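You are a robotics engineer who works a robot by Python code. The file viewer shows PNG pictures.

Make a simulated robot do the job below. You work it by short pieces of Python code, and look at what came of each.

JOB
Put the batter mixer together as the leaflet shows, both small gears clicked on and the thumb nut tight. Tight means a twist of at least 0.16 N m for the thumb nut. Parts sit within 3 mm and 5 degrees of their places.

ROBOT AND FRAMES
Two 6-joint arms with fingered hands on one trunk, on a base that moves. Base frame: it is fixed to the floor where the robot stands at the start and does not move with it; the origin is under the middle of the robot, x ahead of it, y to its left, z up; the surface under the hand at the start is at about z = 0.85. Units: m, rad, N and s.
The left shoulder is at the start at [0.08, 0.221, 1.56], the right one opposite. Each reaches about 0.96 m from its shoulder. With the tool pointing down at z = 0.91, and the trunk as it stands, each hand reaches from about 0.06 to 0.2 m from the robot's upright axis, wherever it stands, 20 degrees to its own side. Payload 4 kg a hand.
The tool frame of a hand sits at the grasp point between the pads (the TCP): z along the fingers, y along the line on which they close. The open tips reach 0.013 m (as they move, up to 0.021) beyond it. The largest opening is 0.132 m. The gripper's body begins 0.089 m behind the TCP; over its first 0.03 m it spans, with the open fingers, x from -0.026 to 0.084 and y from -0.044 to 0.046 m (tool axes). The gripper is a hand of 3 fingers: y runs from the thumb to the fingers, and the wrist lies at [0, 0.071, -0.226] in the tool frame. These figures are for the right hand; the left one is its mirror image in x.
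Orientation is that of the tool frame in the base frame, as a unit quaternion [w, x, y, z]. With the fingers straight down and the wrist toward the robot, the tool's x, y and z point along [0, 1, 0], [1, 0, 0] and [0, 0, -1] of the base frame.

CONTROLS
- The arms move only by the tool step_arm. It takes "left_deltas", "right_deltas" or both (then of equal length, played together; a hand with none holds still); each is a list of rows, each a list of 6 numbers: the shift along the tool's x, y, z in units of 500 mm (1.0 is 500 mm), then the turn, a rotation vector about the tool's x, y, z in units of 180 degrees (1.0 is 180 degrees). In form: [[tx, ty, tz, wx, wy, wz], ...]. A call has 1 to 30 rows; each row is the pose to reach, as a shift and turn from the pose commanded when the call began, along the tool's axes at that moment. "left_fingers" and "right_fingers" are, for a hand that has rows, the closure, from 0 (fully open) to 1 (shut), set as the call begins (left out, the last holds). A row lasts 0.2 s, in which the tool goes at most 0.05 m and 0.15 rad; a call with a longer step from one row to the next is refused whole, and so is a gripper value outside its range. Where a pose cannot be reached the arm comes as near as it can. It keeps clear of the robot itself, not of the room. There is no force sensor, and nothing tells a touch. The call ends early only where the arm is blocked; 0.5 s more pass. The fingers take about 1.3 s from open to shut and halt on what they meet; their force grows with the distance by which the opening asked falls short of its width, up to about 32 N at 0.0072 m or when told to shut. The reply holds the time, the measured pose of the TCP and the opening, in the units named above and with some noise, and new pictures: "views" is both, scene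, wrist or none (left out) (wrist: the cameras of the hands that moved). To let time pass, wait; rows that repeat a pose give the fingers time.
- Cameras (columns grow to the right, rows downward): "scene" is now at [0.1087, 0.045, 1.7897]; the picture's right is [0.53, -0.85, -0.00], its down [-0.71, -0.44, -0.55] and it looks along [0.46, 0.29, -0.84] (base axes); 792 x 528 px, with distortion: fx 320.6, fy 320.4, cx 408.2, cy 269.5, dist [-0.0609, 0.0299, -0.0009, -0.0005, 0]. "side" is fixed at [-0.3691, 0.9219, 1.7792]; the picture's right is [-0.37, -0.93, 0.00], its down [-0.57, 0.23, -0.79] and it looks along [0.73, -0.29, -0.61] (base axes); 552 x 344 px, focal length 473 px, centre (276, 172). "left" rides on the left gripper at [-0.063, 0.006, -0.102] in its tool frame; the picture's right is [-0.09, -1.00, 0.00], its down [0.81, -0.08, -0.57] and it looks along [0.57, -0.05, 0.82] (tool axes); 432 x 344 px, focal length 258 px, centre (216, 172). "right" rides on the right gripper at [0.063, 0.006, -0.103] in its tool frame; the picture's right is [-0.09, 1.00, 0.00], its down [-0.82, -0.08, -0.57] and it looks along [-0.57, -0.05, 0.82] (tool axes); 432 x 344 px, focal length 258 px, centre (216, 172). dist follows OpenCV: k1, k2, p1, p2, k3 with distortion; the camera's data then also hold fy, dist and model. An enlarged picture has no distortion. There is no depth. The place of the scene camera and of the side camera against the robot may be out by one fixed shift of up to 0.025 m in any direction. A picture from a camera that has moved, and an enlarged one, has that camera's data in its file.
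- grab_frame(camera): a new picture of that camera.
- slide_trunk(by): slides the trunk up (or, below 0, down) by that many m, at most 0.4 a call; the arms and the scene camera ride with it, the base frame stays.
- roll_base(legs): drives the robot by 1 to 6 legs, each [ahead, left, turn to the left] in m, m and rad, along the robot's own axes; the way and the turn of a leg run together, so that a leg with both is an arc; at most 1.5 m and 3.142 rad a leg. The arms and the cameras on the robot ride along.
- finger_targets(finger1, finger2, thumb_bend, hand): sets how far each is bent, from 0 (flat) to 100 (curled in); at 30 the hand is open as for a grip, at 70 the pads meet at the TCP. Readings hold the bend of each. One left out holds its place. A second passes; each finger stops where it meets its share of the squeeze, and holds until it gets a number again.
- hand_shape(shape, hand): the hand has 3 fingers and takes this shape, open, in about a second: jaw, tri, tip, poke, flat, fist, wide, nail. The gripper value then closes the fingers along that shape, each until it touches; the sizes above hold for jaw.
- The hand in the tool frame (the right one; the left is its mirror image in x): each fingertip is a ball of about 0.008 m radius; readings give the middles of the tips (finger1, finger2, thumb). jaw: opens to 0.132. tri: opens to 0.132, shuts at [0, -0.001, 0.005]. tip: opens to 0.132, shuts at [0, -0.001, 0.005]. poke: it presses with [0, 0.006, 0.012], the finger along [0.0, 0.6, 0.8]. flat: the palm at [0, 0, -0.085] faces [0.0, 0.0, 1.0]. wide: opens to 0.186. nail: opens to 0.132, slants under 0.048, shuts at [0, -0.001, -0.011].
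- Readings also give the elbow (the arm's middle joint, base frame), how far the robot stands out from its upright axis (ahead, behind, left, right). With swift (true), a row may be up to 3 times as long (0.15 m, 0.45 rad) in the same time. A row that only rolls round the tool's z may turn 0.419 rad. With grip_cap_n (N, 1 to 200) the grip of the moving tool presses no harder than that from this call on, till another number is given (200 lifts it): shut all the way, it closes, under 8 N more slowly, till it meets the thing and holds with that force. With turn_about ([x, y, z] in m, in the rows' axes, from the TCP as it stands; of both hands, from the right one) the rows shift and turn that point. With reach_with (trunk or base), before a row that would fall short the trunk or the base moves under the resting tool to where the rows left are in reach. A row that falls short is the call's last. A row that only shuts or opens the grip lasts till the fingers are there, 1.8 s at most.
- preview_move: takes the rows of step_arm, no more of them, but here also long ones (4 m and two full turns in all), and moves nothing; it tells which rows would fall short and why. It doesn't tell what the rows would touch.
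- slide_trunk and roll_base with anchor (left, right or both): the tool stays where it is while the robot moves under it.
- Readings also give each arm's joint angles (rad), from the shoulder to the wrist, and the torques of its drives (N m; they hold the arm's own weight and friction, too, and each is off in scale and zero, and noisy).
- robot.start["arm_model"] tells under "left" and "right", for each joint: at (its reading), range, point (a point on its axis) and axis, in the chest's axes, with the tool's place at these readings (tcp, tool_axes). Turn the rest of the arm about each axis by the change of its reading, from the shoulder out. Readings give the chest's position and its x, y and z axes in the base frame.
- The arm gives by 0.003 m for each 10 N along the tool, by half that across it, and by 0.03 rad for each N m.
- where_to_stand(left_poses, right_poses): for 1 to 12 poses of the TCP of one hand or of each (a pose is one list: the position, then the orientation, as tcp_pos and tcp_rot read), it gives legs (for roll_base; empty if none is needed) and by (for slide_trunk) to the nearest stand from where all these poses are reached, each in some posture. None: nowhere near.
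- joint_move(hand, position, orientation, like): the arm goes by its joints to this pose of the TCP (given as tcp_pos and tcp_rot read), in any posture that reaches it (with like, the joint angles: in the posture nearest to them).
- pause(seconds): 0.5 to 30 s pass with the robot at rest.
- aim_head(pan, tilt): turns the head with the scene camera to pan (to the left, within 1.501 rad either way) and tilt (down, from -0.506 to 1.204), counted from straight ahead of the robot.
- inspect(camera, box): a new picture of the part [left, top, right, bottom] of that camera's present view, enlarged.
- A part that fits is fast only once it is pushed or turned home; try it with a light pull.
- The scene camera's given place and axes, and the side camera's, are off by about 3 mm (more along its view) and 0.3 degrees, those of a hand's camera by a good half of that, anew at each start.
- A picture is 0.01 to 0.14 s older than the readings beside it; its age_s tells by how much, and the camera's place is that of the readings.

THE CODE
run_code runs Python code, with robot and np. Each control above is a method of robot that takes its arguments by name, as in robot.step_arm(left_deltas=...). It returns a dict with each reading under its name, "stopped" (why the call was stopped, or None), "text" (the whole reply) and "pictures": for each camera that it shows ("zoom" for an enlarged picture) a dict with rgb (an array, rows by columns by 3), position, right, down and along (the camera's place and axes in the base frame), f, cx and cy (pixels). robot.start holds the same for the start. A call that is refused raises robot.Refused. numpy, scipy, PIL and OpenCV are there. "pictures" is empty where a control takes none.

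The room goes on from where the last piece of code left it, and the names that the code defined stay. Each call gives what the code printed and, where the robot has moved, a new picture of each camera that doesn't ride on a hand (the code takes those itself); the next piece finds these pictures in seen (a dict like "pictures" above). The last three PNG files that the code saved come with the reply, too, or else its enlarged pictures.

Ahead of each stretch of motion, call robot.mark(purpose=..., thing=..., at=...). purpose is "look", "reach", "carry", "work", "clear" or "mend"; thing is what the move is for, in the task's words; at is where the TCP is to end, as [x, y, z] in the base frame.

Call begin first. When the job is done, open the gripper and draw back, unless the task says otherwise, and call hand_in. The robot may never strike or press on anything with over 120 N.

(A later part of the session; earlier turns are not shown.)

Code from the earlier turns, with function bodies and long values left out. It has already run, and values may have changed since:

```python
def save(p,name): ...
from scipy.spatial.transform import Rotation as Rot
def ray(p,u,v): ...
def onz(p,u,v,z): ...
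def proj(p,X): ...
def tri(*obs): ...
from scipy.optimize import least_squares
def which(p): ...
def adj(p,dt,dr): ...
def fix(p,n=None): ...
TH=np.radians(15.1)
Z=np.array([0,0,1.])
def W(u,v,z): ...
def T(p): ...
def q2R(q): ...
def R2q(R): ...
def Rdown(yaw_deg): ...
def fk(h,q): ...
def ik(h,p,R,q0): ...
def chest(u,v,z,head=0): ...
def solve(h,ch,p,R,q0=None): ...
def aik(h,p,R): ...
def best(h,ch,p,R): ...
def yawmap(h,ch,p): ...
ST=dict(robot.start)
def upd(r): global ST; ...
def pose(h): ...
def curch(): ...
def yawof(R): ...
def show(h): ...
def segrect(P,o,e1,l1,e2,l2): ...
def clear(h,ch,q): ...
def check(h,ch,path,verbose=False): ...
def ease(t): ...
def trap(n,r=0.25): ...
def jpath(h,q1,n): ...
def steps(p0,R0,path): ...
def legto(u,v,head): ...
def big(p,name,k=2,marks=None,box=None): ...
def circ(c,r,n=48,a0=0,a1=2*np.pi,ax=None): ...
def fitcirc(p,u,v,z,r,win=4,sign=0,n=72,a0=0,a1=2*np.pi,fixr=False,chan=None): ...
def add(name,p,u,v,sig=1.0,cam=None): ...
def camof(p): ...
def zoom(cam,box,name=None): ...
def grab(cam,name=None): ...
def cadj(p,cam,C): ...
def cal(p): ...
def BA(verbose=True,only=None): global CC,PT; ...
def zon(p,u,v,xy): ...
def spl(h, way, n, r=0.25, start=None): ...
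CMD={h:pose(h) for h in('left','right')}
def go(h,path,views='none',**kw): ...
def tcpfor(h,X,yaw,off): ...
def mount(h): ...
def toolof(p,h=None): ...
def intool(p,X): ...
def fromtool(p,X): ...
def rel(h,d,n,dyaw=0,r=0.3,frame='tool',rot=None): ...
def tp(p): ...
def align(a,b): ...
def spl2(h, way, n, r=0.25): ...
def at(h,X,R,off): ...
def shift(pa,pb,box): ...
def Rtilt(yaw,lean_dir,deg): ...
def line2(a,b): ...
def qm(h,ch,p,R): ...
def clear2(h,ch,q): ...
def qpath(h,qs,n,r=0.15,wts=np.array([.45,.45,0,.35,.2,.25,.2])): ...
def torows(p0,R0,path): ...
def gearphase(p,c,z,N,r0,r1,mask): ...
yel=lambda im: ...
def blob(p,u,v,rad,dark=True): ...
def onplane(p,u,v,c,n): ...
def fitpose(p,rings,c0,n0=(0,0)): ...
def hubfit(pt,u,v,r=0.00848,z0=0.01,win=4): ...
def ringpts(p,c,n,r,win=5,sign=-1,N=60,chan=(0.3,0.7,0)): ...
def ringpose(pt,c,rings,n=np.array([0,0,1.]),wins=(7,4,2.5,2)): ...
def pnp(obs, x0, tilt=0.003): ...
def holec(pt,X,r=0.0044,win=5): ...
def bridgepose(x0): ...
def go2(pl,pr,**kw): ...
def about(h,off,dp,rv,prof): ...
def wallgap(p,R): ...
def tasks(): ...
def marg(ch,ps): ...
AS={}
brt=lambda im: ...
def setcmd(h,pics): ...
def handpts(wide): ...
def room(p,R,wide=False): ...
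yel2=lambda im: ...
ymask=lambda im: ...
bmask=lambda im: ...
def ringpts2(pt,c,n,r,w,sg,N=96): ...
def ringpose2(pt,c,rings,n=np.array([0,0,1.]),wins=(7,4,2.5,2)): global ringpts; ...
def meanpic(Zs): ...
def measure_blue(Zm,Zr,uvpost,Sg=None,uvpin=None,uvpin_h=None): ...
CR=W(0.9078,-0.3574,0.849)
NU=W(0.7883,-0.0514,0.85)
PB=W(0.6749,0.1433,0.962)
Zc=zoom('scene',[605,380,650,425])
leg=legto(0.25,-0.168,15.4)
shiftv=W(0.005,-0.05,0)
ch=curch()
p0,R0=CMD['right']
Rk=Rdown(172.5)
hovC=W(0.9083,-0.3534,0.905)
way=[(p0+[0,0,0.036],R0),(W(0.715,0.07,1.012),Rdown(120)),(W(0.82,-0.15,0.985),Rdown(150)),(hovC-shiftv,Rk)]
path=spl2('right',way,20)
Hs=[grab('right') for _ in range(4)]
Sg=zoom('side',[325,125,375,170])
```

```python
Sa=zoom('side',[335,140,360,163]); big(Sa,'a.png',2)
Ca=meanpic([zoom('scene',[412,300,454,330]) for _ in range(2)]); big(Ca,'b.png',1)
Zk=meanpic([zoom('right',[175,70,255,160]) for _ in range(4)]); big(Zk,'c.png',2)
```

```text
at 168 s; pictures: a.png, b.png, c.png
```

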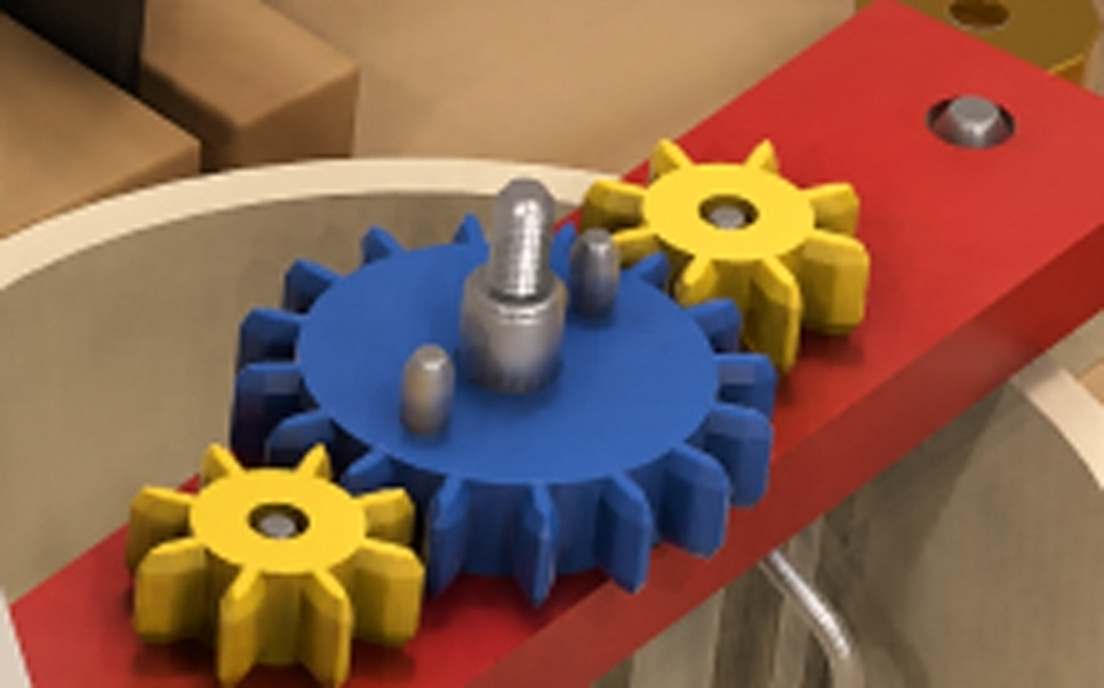

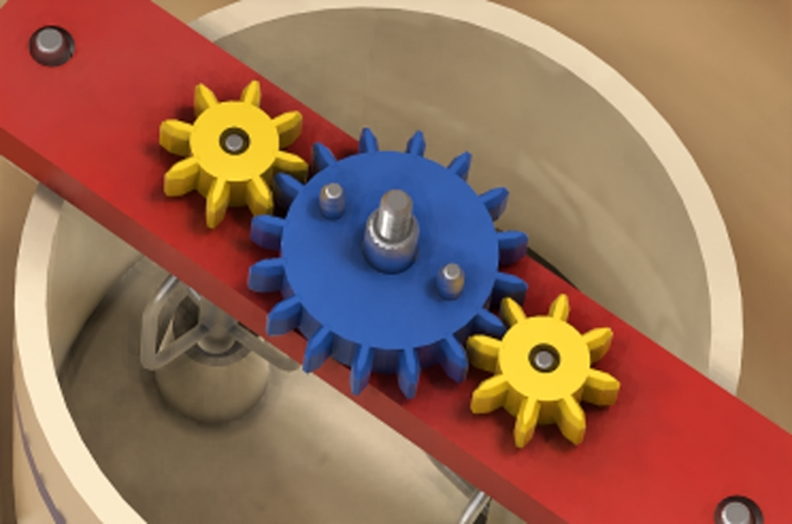

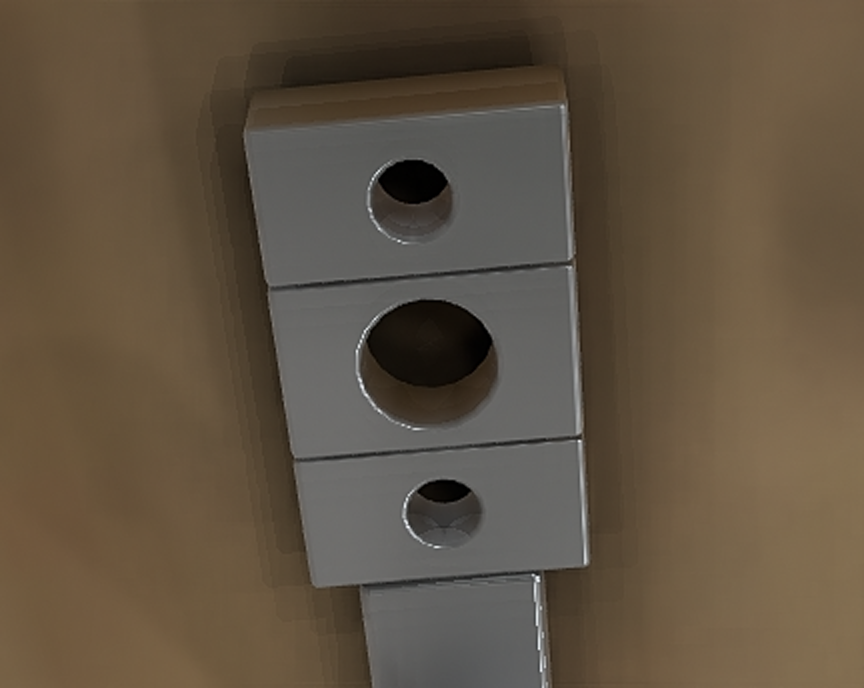

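```python
L1=zoom('side',[215,270,285,316]); big(L1,'a.png',2)
L2=zoom('side',[285,180,350,255]); big(L2,'b.png',2)
L3=zoom('scene',[280,230,365,325]); big(L3,'c.png',1.5)
```

```text
at 168 s; pictures: a.png, b.png, c.png
```

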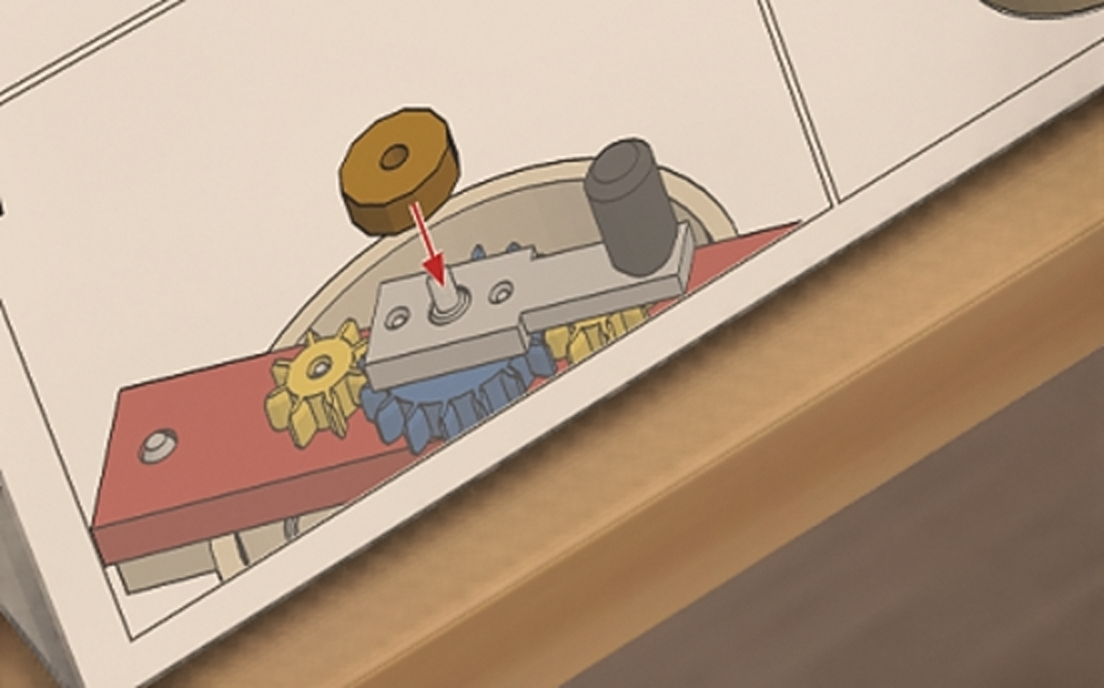

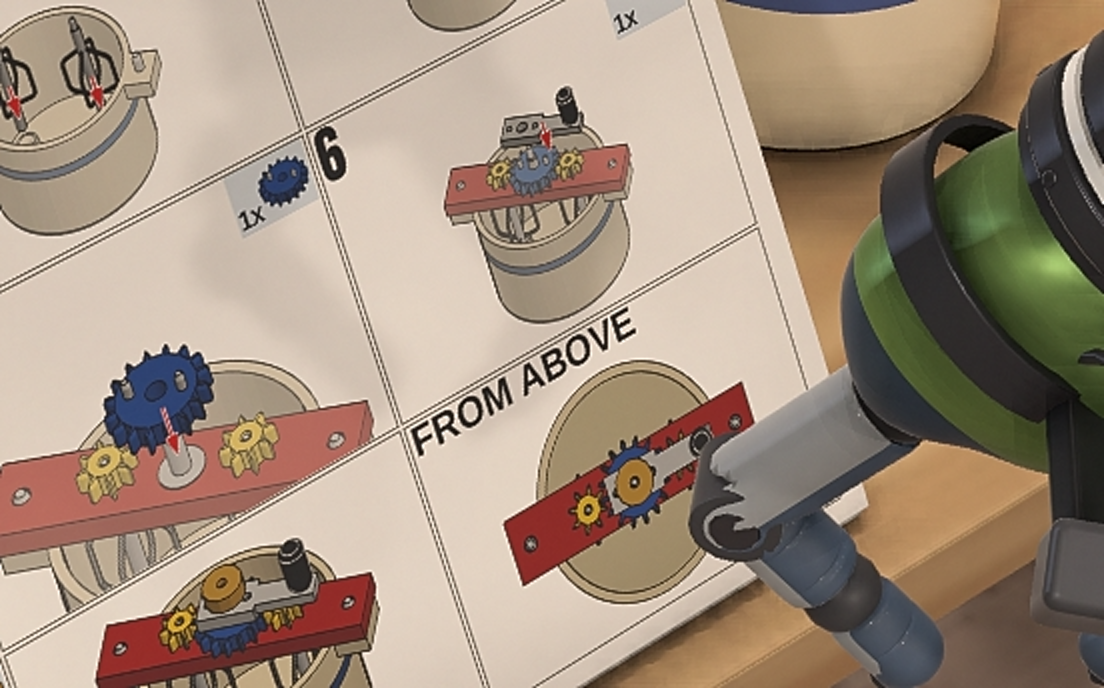

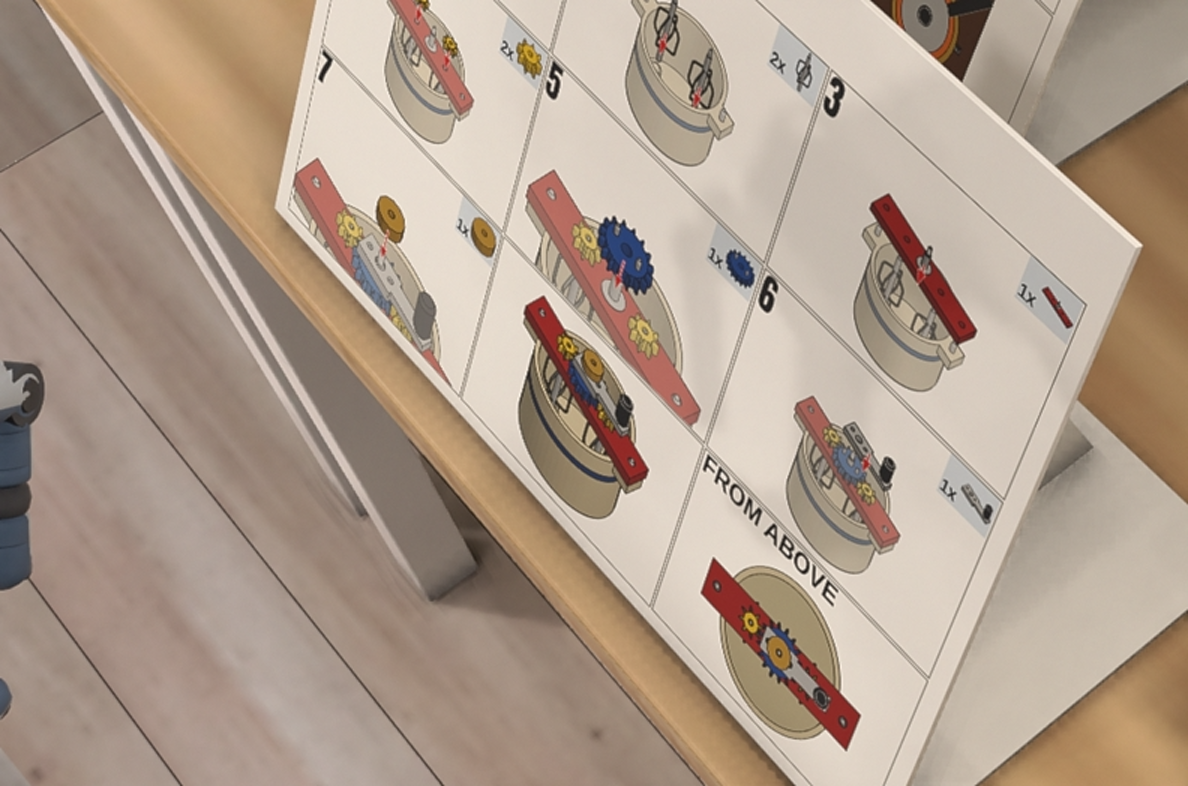

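```python
sa=cal(Sa); ca=cal(Ca)
for nm,us,uc in [('post',(526,188),(395,199)),('pinL',(429,353),(331,192)),('pinR',(597,237),(451,272)),('gL',(279,521),(234,142)),('gR',(728,212),(544,358)),('bpinR',(972,108),(737,512))]:
    X,res=tri((sa,us[0]/2,us[1]/2),(ca,*uc)); AS[nm+'2']=X; print(nm,T(X),res)
d=T(AS['pinL2']-AS['pinR2']); print('pin dir',np.degrees(np.arctan2(d[1],d[0])),np.linalg.norm(d)); d=T(AS['gL2']-AS['gR2']); print('axis',np.degrees(np.arctan2(d[1],d[0])))
zt=0.9606
uv,cb,rb,E=fitcirc(sa,508/2,362/2,zt,0.0205,win=4); print(T(cb),rb)
uv_,cb2,rb2,E=fitcirc(ca,390,250,zt,0.0205,win=4); print(T(cb2),rb2); print('blue top',[T(x) if i==0 else x for i,x in enumerate(tri((sa,*uv),(ca,*uv_)))])
pk=cal(Zk); t_,R_=toolof(Zk)
H=[]
for (u,v,z,r) in [(411,201,0.8596,0.003),(428,364,0.8588,0.0053),(443,513,0.858,0.003)]:
    uv,c,rr,E=fitcirc(pk,u/2,v/2,z,r,win=3); H.append(c); print(uv,T(c),rr)
d=T(H[2]-H[0]); print('crank axis',np.degrees(np.arctan2(d[1],d[0])),np.linalg.norm(d),'tool',T(t_),yawof(R_))
cs=[onz(pk,u/2,v/2,z) for u,v,z in [(245,132,0.86),(568,103,0.86),(590,566,0.8577),(313,586,0.8577)]]
print([np.round(np.linalg.norm(cs[i]-cs[(i+1)%4])*1000,1) for i in range(4)],[np.round(R_.T@(c-t_)*1000,1) for c in cs],R_.T@(H[1]-t_))
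```

```text
post [0.6742 0.1436 0.9833] [0.0, 0.0]
pinL [0.6718 0.1568 0.9704] [0.0004, 0.0004]
pinR [0.6765 0.13   0.9703] [0.0002, 0.0002]
gL [0.6685 0.1791 0.9623] [0.0001, 0.0001]
gR [0.6797 0.1082 0.9624] [0.0, 0.0]
bpinR [0.6873 0.0651 0.9529] [0.0001, 0.0001]
pin dir 99.92340897376526 0.02721286610570647
axis 98.9610852076669
[0.6761 0.1415 0.9606] 0.020499499412305455
[0.6751 0.1437 0.9606] 0.020465192174614316
blue top [array([0.6745, 0.1433, 0.9621]), [0.0, 0.0]]
[205.8006 100.3507] [ 0.908  -0.3701  0.8596] 0.0030493442788926007
[214.3158 182.4049] [ 0.9097 -0.3569  0.8588] 0.005374579155574433
[222.1125 256.6163] [ 0.9114 -0.3435  0.858 ] 0.003088566673496673
crank axis 82.6645663051466 0.026910522546292833 tool [ 0.9099 -0.3564  0.9023] 172.51699924064923
[np.float64(23.5), np.float64(39.4), np.float64(23.5), np.float64(39.2)] [array([ 20. , -11.4,  42.3]), array([20. , 12. , 42.3]), array([-19.3,  12. ,  44.5]), array([-19.1, -11.6,  44.5])] [0.0004 0.0001 0.0435]
at 168 s; pictures: none, as the robot has not moved
```

```python
p0,R0=CMD['right']
tgt=p0+R0@[-0.0036,0.0005,0]+[0,0,-0.057]
robot.mark(purpose='reach',thing='crank',at=list(map(float,tgt)))
path=[(p0+(tgt-p0)*[1,1,0]*min(1,s*2)+[0,0,-0.057*s],R0) for s in (0.06,0.2,0.4,0.6,0.77,0.89,0.96,1.0)]
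go('right',path,fingers=0.735)
print(ST['right_fingertips'],ST['right_joint torques'])
Hb=grab('right'); big(Hb,'b.png',2)
Cz=zoom('scene',[585,365,645,415]); big(Cz,'a.png',1)
```

```text
right at [ 0.9079 -0.3522  0.848 ] err mm [-1.6  0.4  2.4] rot err mrad [-0.6  0.5 -1. ] gap 0.0357 t 170.0
[[0.0116, 0.0257, -0.0106], [-0.0119, 0.025, -0.01], [0.0003, -0.025, -0.0123]] [1.48, 13.56, -1.77, 5.09, -0.24, 0.1, -0.25]
at 170 s; pictures: scene, side, b.png, a.png
```

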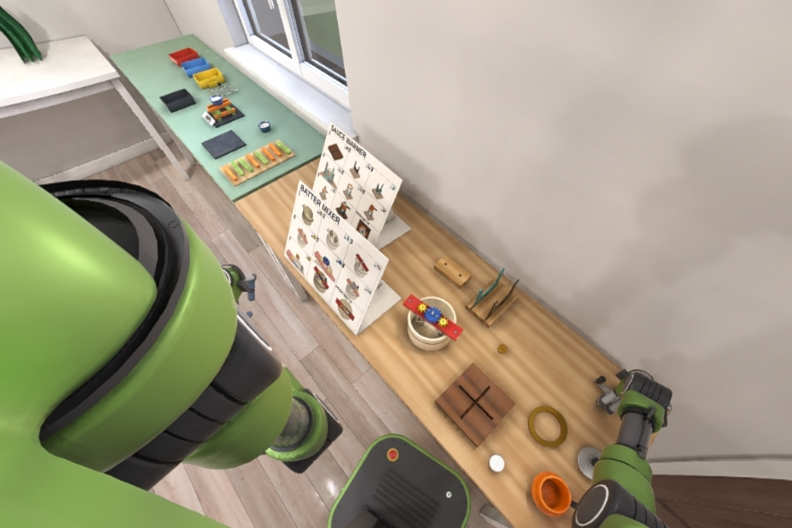

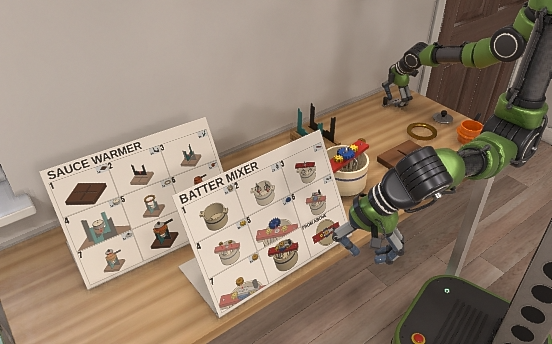

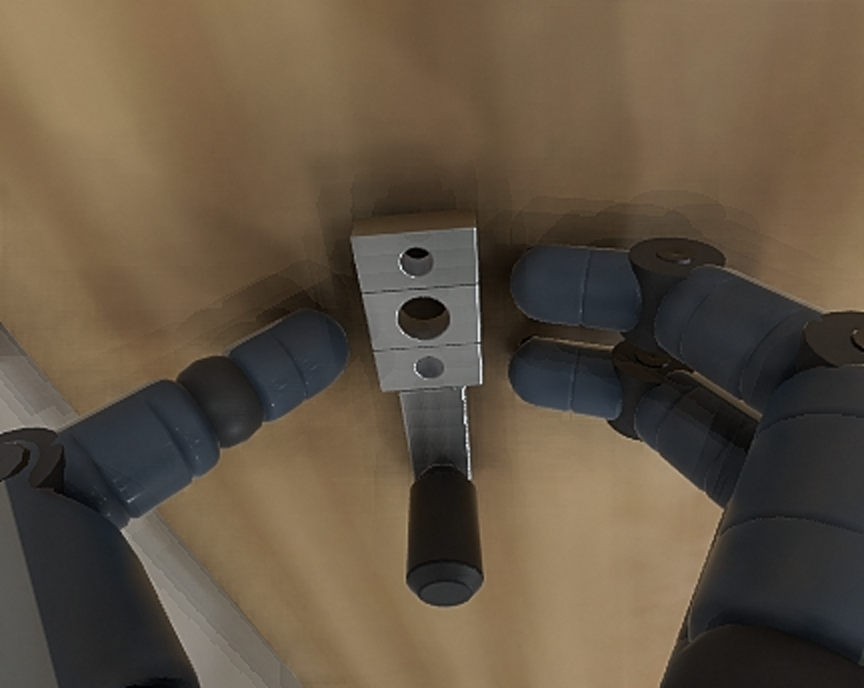

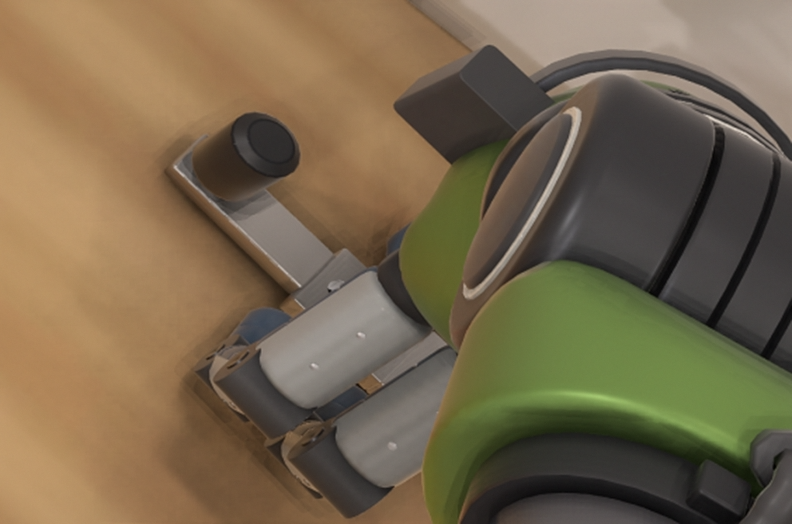

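```python
p0,R0=CMD['right']
go('right',[(p0,R0)]*3,fingers=1.0,grip_cap_n=7)
print(ST['right_fingertips'],ST['right_bend'])
Hb=grab('right'); big(Hb,'a.png',2)
if 0.017<ST['right_finger_gap']<0.028:
    robot.mark(purpose='carry',thing='crank',at=list(map(float,W(0.674,0.1473,0.961))))
    go('right',[(p0+[0,0,z],R0) for z in (0.006,0.014,0.022,0.032,0.04)])
    print(ST['right_fingertips'],ST['right_bend'])
    Hb2=grab('right'); big(Hb2,'b.png',2)
    Sk=zoom('side',[375,75,420,112]); big(Sk,'c.png',2)
```

```text
right at [ 0.9084 -0.3529  0.8472] err mm [-1.  -0.4  1.6] rot err mrad [ 0.5 -1.2 -1. ] gap 0.0224 t 171.6
[[0.0124, 0.0174, -0.011], [-0.012, 0.0168, -0.0112], [0.0005, -0.02, -0.0131]] [70.0, 70.0, 48.0]
right at [ 0.9066 -0.3527  0.8858] err mm [-2.8 -0.1  0.2] rot err mrad [-0.6  0.5 -1. ] gap 0.0216 t 173.2
[[0.0124, 0.0174, -0.011], [-0.012, 0.0168, -0.0112], [0.0005, -0.02, -0.0131]] [70.0, 70.0, 48.0]
at 173 s; pictures: scene, side, a.png, b.png, c.png
```

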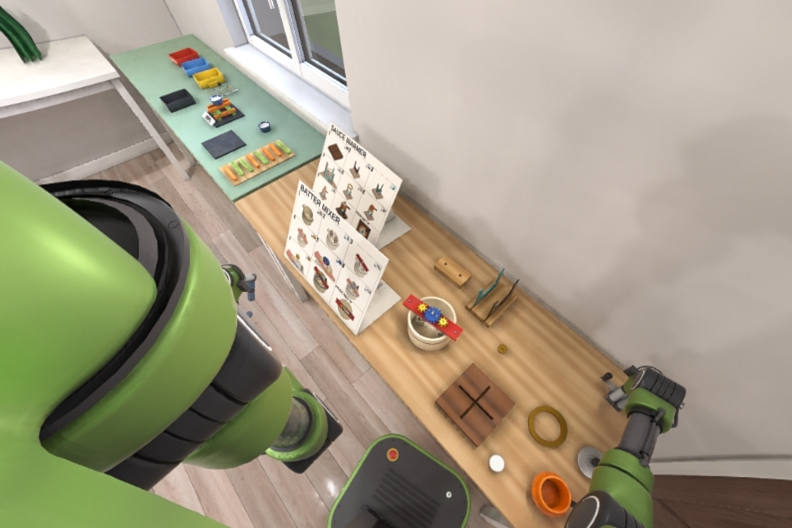

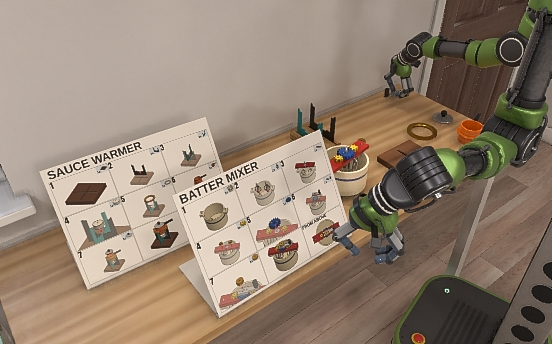

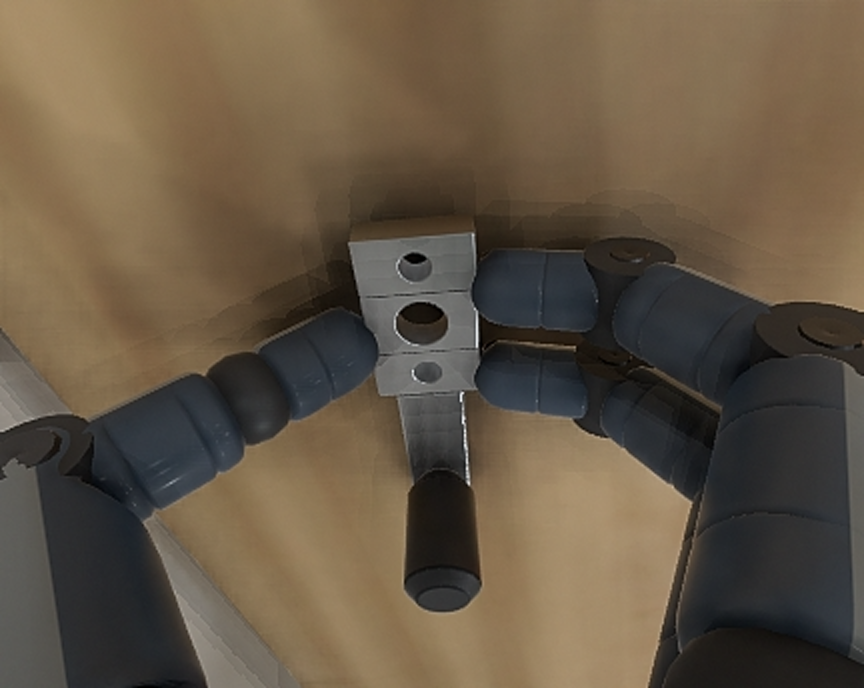

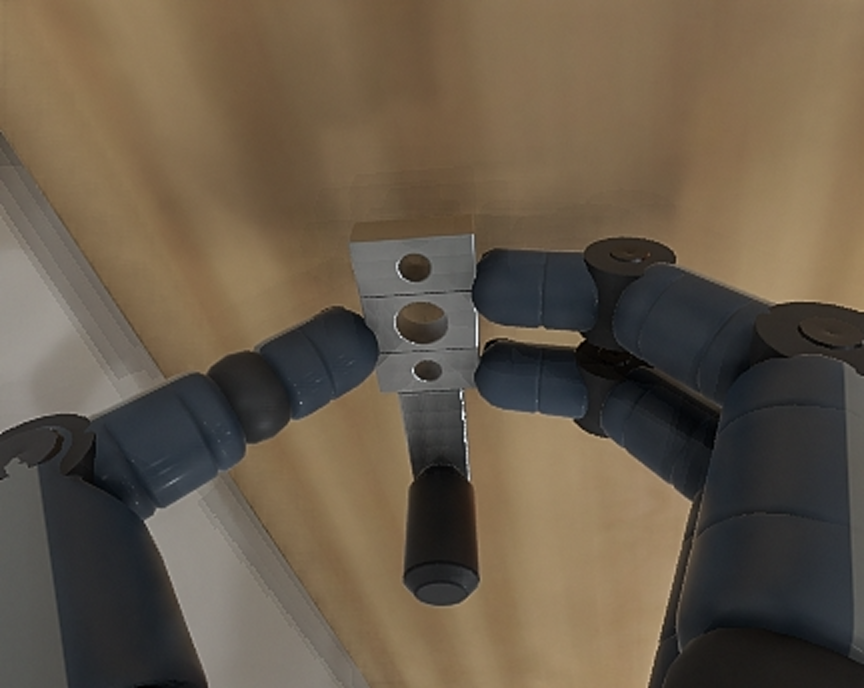

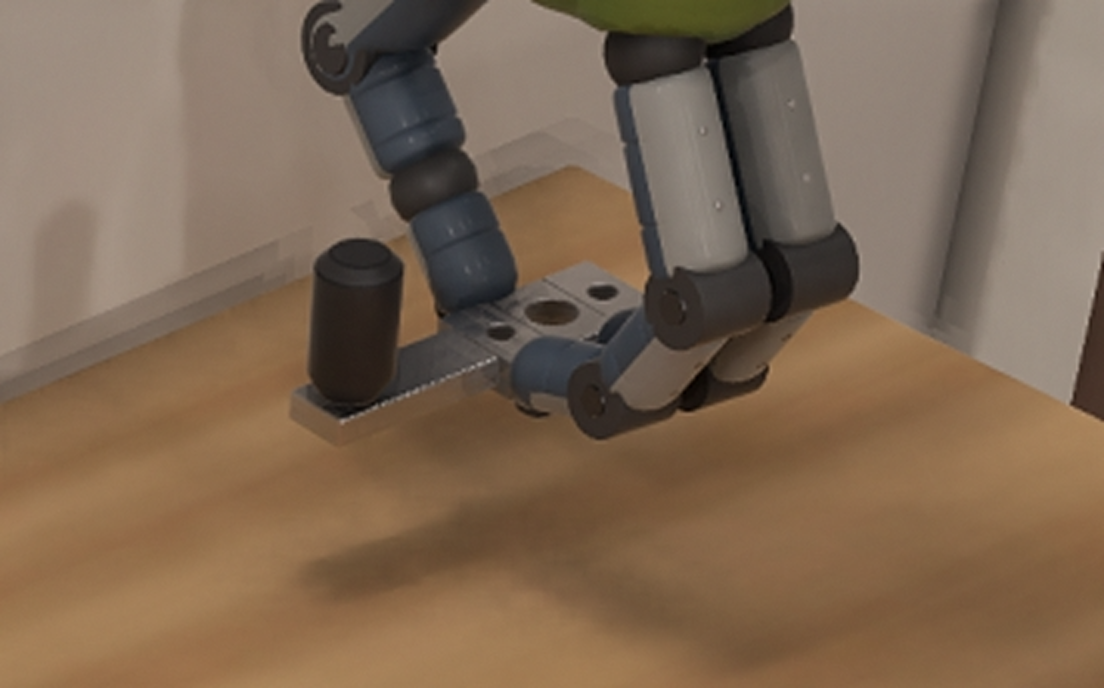

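```python
def crankfit(pt,c,Rk,wins=(8,5,3,2),rings=None,show_=False):
    rings=rings or [(-0.0135,0.00305),(0,0.00535),(0.0135,0.00305)]
    c=np.array(c,float)
    for w in wins:
        n=Rk[:,2]; obs=[(s,r,ringpts2(pt,c+Rk[:,0]*s,n,r,w,0,64)) for s,r in rings]
        def f(x):
            R=Rot.from_rotvec(x[3:6]).as_matrix()@Rk; out=[]
            for s,r,pts in obs:
                cc=x[:3]+R[:,0]*s; out+=[np.linalg.norm(onplane(pt,u,v,cc,R[:,2])-cc)-r-x[6] for u,v in pts]
            return np.array(out)*1e4
        so=least_squares(f,list(c)+[0,0,0,0],x_scale=[1e-3]*3+[.02]*3+[1e-4],loss='cauchy',f_scale=0.5); c=so.x[:3]; Rk=Rot.from_rotvec(so.x[3:6]).as_matrix()@Rk
    return c,Rk,round(so.cost,1),so.x[6],obs
Zc=meanpic([zoom('right',[165,105,255,205]) for _ in range(4)]); pt=tp(Zc); t_,R_=toolof(Zc)
Rk0=Rot.from_rotvec([0,np.radians(4),0]).as_matrix()@np.array([[-1,0,0],[0,1,0],[0,0,-1.]]).T
print(Rk0[:,0])
c0=onz(tp(Hb2),422/2,323/2,-0.0115); print(c0)
ck,Rk,cost,dr,obs=crankfit(pt,c0,Rk0); print(ck*1000,cost,dr,'axis',Rk[:,0],'up',Rk[:,2],'world up',T(R_@Rk[:,2]))
big(Zc,'a.png',2,marks=[o[2] for o in obs])
# check on the table picture
pt0=tp(Zk); t0,R0_=toolof(Zk); c1,Rk1,cost,dr,obs=crankfit(pt0,[0.0004,0.0001,0.0435],Rk0); print(c1*1000,cost,dr,'world up on table',T(R0_@Rk1[:,2]),T(R0_@Rk1[:,0]))
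sk=cal(Sk); hb=cal(Hb2)
K,res=tri((hb,441/2,590/2),(sk,360/2,254/2)); C,res2=tri((hb,422/2,323/2),(sk,551/2,311/2)); print(T(K-C),res,res2)
```

```text
[-0.9976  0.      0.0698]
[ 0.0047 -0.0007 -0.0115]
[  4.0236  -0.8793 -10.5411] 10.5 0.00011344902645344537 axis [-0.9976  0.0039  0.0691] up [-0.0691 -0.0021 -0.9976] world up [0.0094 0.0721 0.9974]
[-0.698  -0.0028 46.0452] 10.6 0.00011608460314125025 world up on table [-0.0134  0.0333  0.9994] [ 0.1268  0.9914 -0.0313]
[0.0078 0.0544 0.0272] [0.0002, 0.0002] [0.0002, 0.0002]
at 173 s; pictures: a.png
```

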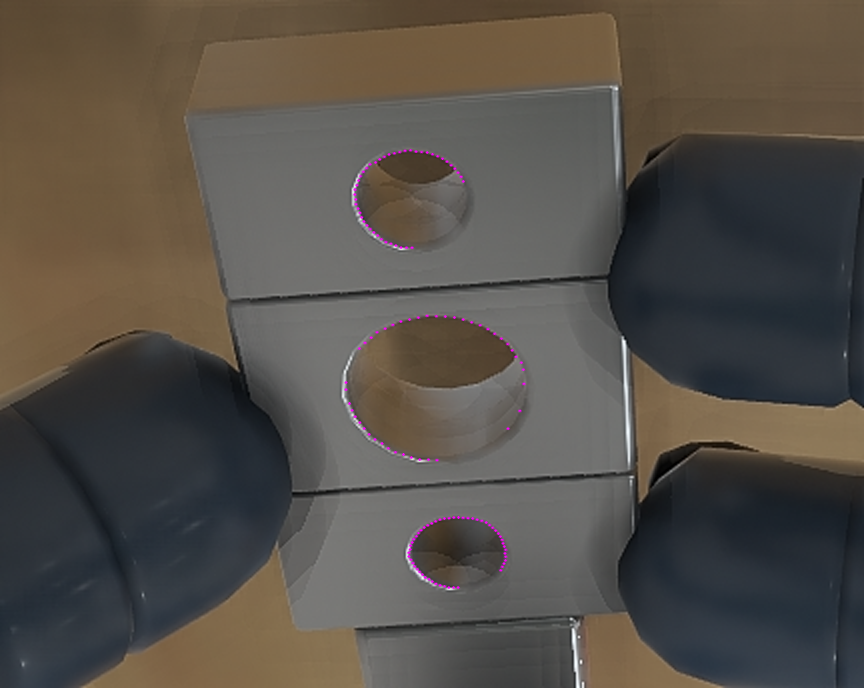

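```python
def level_to(Rt,Rk,dirdeg):
    A=align(Rt@Rk[:,2],Z); x=T(A@Rt@Rk[:,0]); a=np.degrees(np.arctan2(x[1],x[0]))
    return Rot.from_euler('z',np.radians(dirdeg-a)).as_matrix()@A@Rt
Rc=level_to(R_,Rk,99.7); print(yawof(Rc),T(Rc[:,2]))
POST=W(0.6744,0.1434,0); p0,R0=CMD['right']
hov=POST+[0,0,1.003]-Rc@ck
way=[(W(0.885,-0.30,0.935),None),(W(0.78,-0.08,0.995),Rot.from_matrix([R0,Rc]).mean(weights=[.3,.7]).as_matrix()),(W(0.70,0.09,0.998),Rc),(hov,Rc)]
path=spl2('right',way,20); print(steps(p0,R0,path),check('right',curch(),path),min(room(p,R)[1] for p,R in path),best('right',curch(),hov-[0,0,0.034],Rc)[0])
robot.mark(purpose='carry',thing='crank',at=list(map(float,hov-[0,0,0.033])))
go('right',path)
Hb=grab('right'); big(Hb,'b.png',2)
Sg=zoom('side',[320,120,375,165]); big(Sg,'a.png',2)
```

```text
189.47782395973837 [-0.0093  0.0685 -0.9976]
(np.float64(0.03740497815257139), 0.030905067267837153) (np.float64(0.144), {'leaf': 0.104, 'leaf2': 0.327, 'wall': 0.028}) 0.0575 0.9292170884254496
right at [0.671  0.1486 0.9922] err mm [-1.8  0.7 -0.6] rot err mrad [-0.1  1.4  3. ] gap 0.0213 t 177.8
at 178 s; pictures: scene, side, b.png, a.png
```

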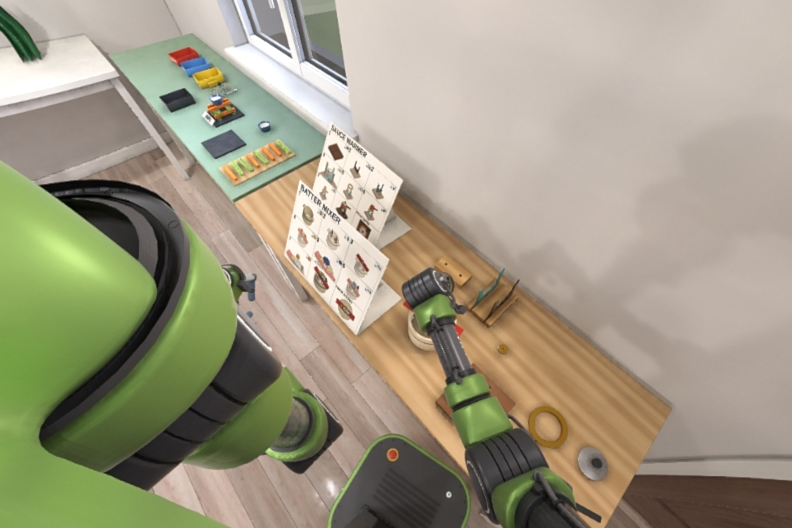

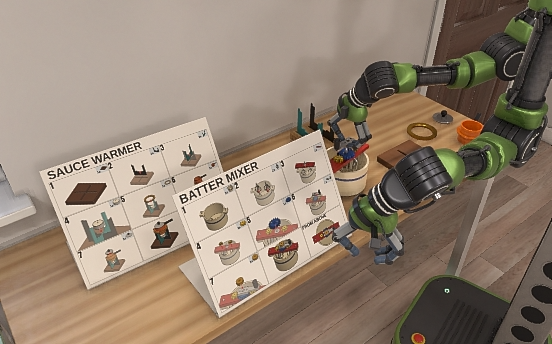

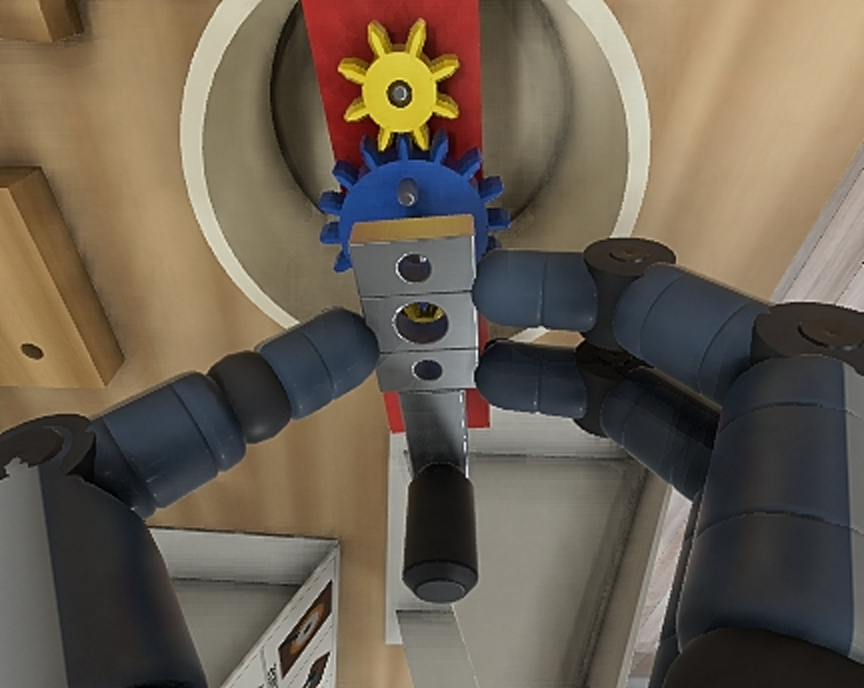

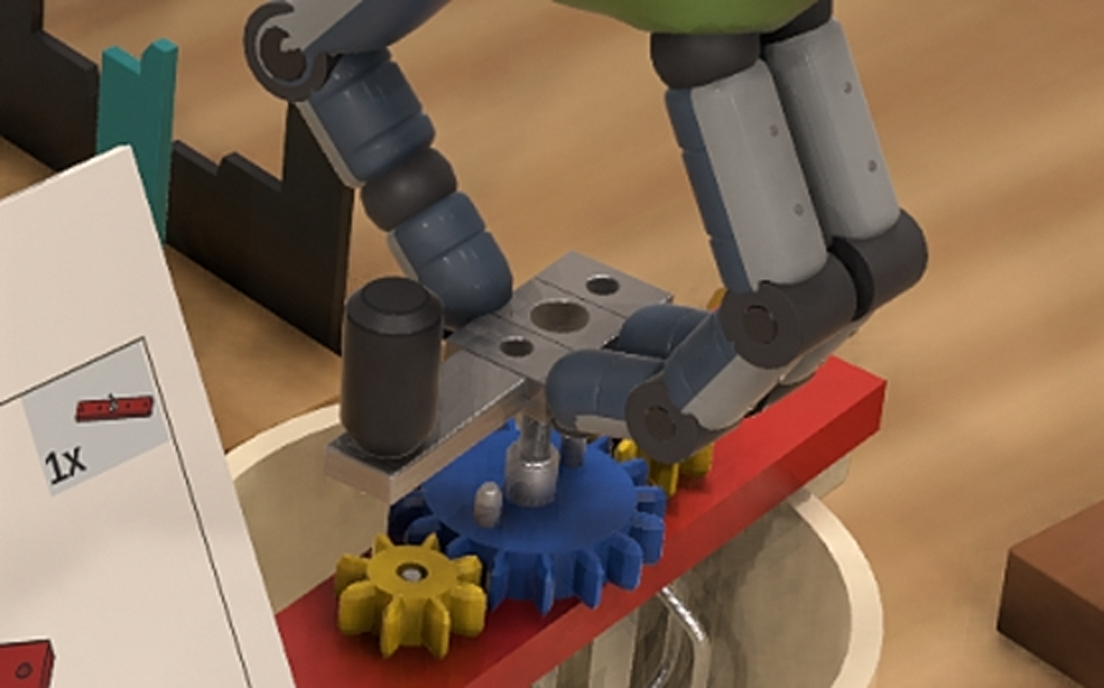

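```python
Zc=meanpic([zoom('right',[165,105,255,205]) for _ in range(3)]); Zt=meanpic([zoom('right',[150,10,260,125]) for _ in range(3)])
for k in ('position','right','down','along'): pass
pt=tp(Zc); t_,R_=toolof(Zc); up=R_.T@Z
ck2,Rk2,cost,dr,obs=crankfit(pt,ck,Rk); print(ck2*1000,cost,dr,'world up',T(R_@Rk2[:,2]),'axis',np.degrees(np.arctan2(*T(R_@Rk2[:,0])[1::-1])))
ptt=tp(Zt)
g0=R_.T@(AS['gR2']-t_); print(proj(ptt,g0))
g0=onplane(tp(Hb),400/2,93/2,g0,up)
g,gn,cost=ringpose2(ptt,g0,[(0.0085,0),(0.00302,0)],-up,wins=(6,4,2.5,2)); print('gR',g*1000,T(R_@gn),cost,'crank top above gR',(ck2-g)@up)
big(Zt,'b.png',2,marks=[proj(ptt,circ(g,0.0085,ax=gn))])
print('post - hole via gR',T(R_@(g-ck2)+AS['post2']-AS['gR2'])*1000)
sg=cal(Sg); pc=cal(Zc); out=[]
for s,us in [(-0.0135,(602,286)),(0,(559,316)),(0.0135,(516,347))]:
    uv=proj(pt,ck2+Rk2[:,0]*s); X,res=tri((pc,*uv),(sg,us[0]/2,us[1]/2)); out.append(X); print(T(X),res)
print('post by side',T(onz(sg,488/2,488/2,0.9703)),T(AS['pinL2']))
```

```text
[  5.7233  -0.5055 -13.4402] 8.5 0.00021087823057803527 world up [0.0634 0.0701 0.9955] axis 99.55680480125586
[213.658  100.9184]
gR [42.0022 -2.7367 28.3307] [-0.0011 -0.0069 -1.    ] 12.5 crank top above gR 0.04404092705372084
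post - hole via gR [  2.355    2.8384 -23.1599]
[0.6751 0.1302 1.0043] [0.001, 0.001]
[0.6729 0.1435 1.0042] [0.001, 0.001]
[0.6706 0.1566 1.0038] [0.001, 0.001]
post by side [0.6722 0.1572 0.9703] [0.6718 0.1568 0.9704]
at 178 s; pictures: b.png
```

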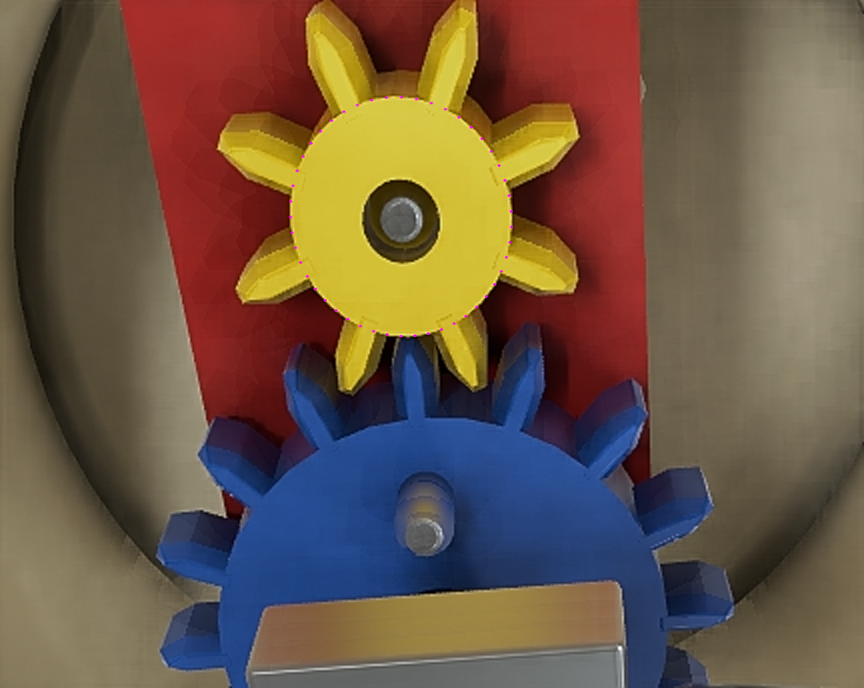

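```python
b0=R_.T@(W(0.6745,0.1433,0.9621)-t_)+(g-R_.T@(AS['gR2']-t_))
def arcfit(pt,c,n,r,wins=(5,3,2),sel=None):
    for w in wins:
        pts=ringpts2(pt,c,n,r,w,0,128)
        if sel: pts=np.array([q for q in pts if sel(*q)])
        X=np.array([onplane(pt,u,v,c,n) for u,v in pts]); e1=np.cross([0,1.,0],n); e1/=np.linalg.norm(e1); e2=np.cross(n,e1)
        s=least_squares(lambda q:(np.linalg.norm(X-(c+q[0]*e1+q[1]*e2),axis=1)-r)*1e4,[0,0],x_scale=1e-3,loss='cauchy',f_scale=0.7); c=c+s.x[0]*e1+s.x[1]*e2
    return c,pts
b,pts=arcfit(ptt,g+R_.T@(W(0.6745,0.1433,0.9623)-AS['gR2']),-up,0.0205,sel=lambda u,v:v<285 or (v<340 and (u<120 or u>318)))
pr=onplane(ptt,425/2,536/2,b+up*0.0082,up)
print('blue centre',b*1000,'pinR - centre',T(R_@(pr-b))*1000)
tcor=W(0.6745,0.1433,0.9622)-R_@b; print('tool corrected',T(tcor),'reported',T(t_))
def worldcam(pt,t,R):
    q=dict(pt); q['position']=t+R@pt['position']
    for k in ('right','down','along'): q[k]=R@pt[k]
    return q
pcw=worldcam(pt,tcor,R_)
big(Zc,'a.png',2,marks=[proj(pt,ck+Rk[:,0]*s) for s in (-0.0135,0,0.0135)])
for s,us in [(-0.0135,(602,286)),(0,(559,316)),(0.0135,(516,347))]:
    uv=proj(pt,ck+Rk[:,0]*s); X,res=tri((pcw,*uv),(sg,us[0]/2,us[1]/2)); print(T(X),res,'by earlier fit',T(tcor+R_@(ck+Rk[:,0]*s)))
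K,res=tri((worldcam(tp(Hb),tcor,R_),441/2,587/2),(sg,394/2,296/2)); print('knob',T(K),res)
```

```text
blue centre [ 6.4157 -3.4068 30.8008] pinR - centre [  2.1372 -13.594    8.2   ]
tool corrected [0.6704 0.1471 0.9933] reported [0.6722 0.1488 0.9935]
[0.6744 0.1293 1.0037] [0.0001, 0.0001] by earlier fit [0.6743 0.1293 1.0037]
[0.6721 0.1427 1.0036] [0.0002, 0.0002] by earlier fit [0.672  0.1426 1.0036]
[0.6698 0.1561 1.0034] [0.0001, 0.0001] by earlier fit [0.6697 0.1559 1.0036]
knob [0.6639 0.1954 1.0338] [0.0004, 0.0004]
at 178 s; pictures: a.png
```

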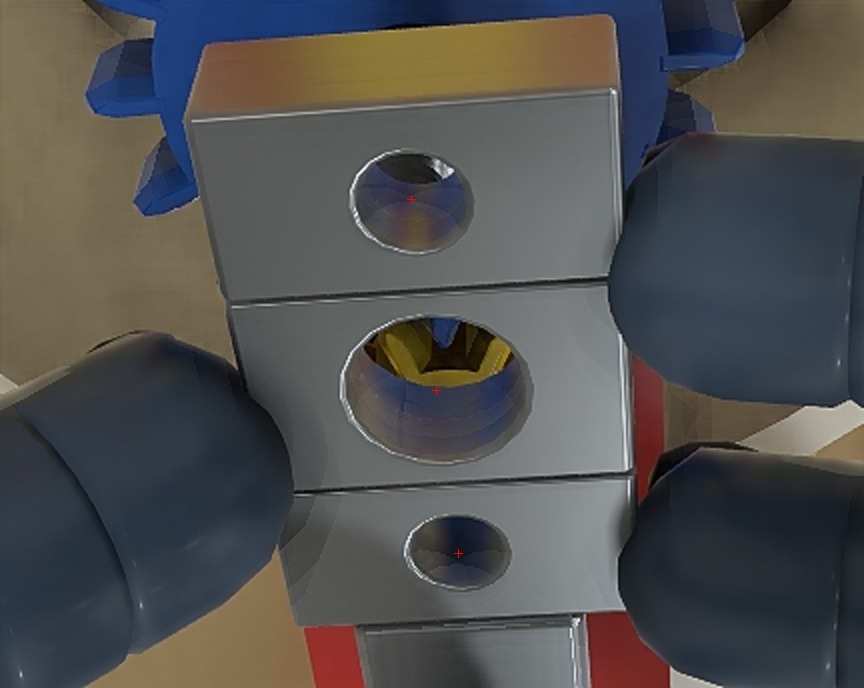

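```python
p0,R0=CMD['right']; d=W(0.0020,0.0006,0)
path=[(p0+d*s+[0,0,-zz],R0) for s,zz in [(0.5,0.002),(1,0.006),(1,0.011),(1,0.016),(1,0.0195),(1,0.021)]]
go('right',path)
Zc=meanpic([zoom('right',[165,105,255,205]) for _ in range(3)]); big(Zc,'b.png',2)
Zt=meanpic([zoom('right',[150,25,260,140]) for _ in range(3)]); big(Zt,'c.png',2)
Sg=zoom('side',[325,128,370,165]); big(Sg,'a.png',2)
```

```text
right at [0.6736 0.1492 0.9724] err mm [-1.2  0.6  0.6] rot err mrad [-0.1  1.4  3. ] gap 0.02 t 179.3
at 179 s; pictures: scene, side, b.png, c.png, a.png
```

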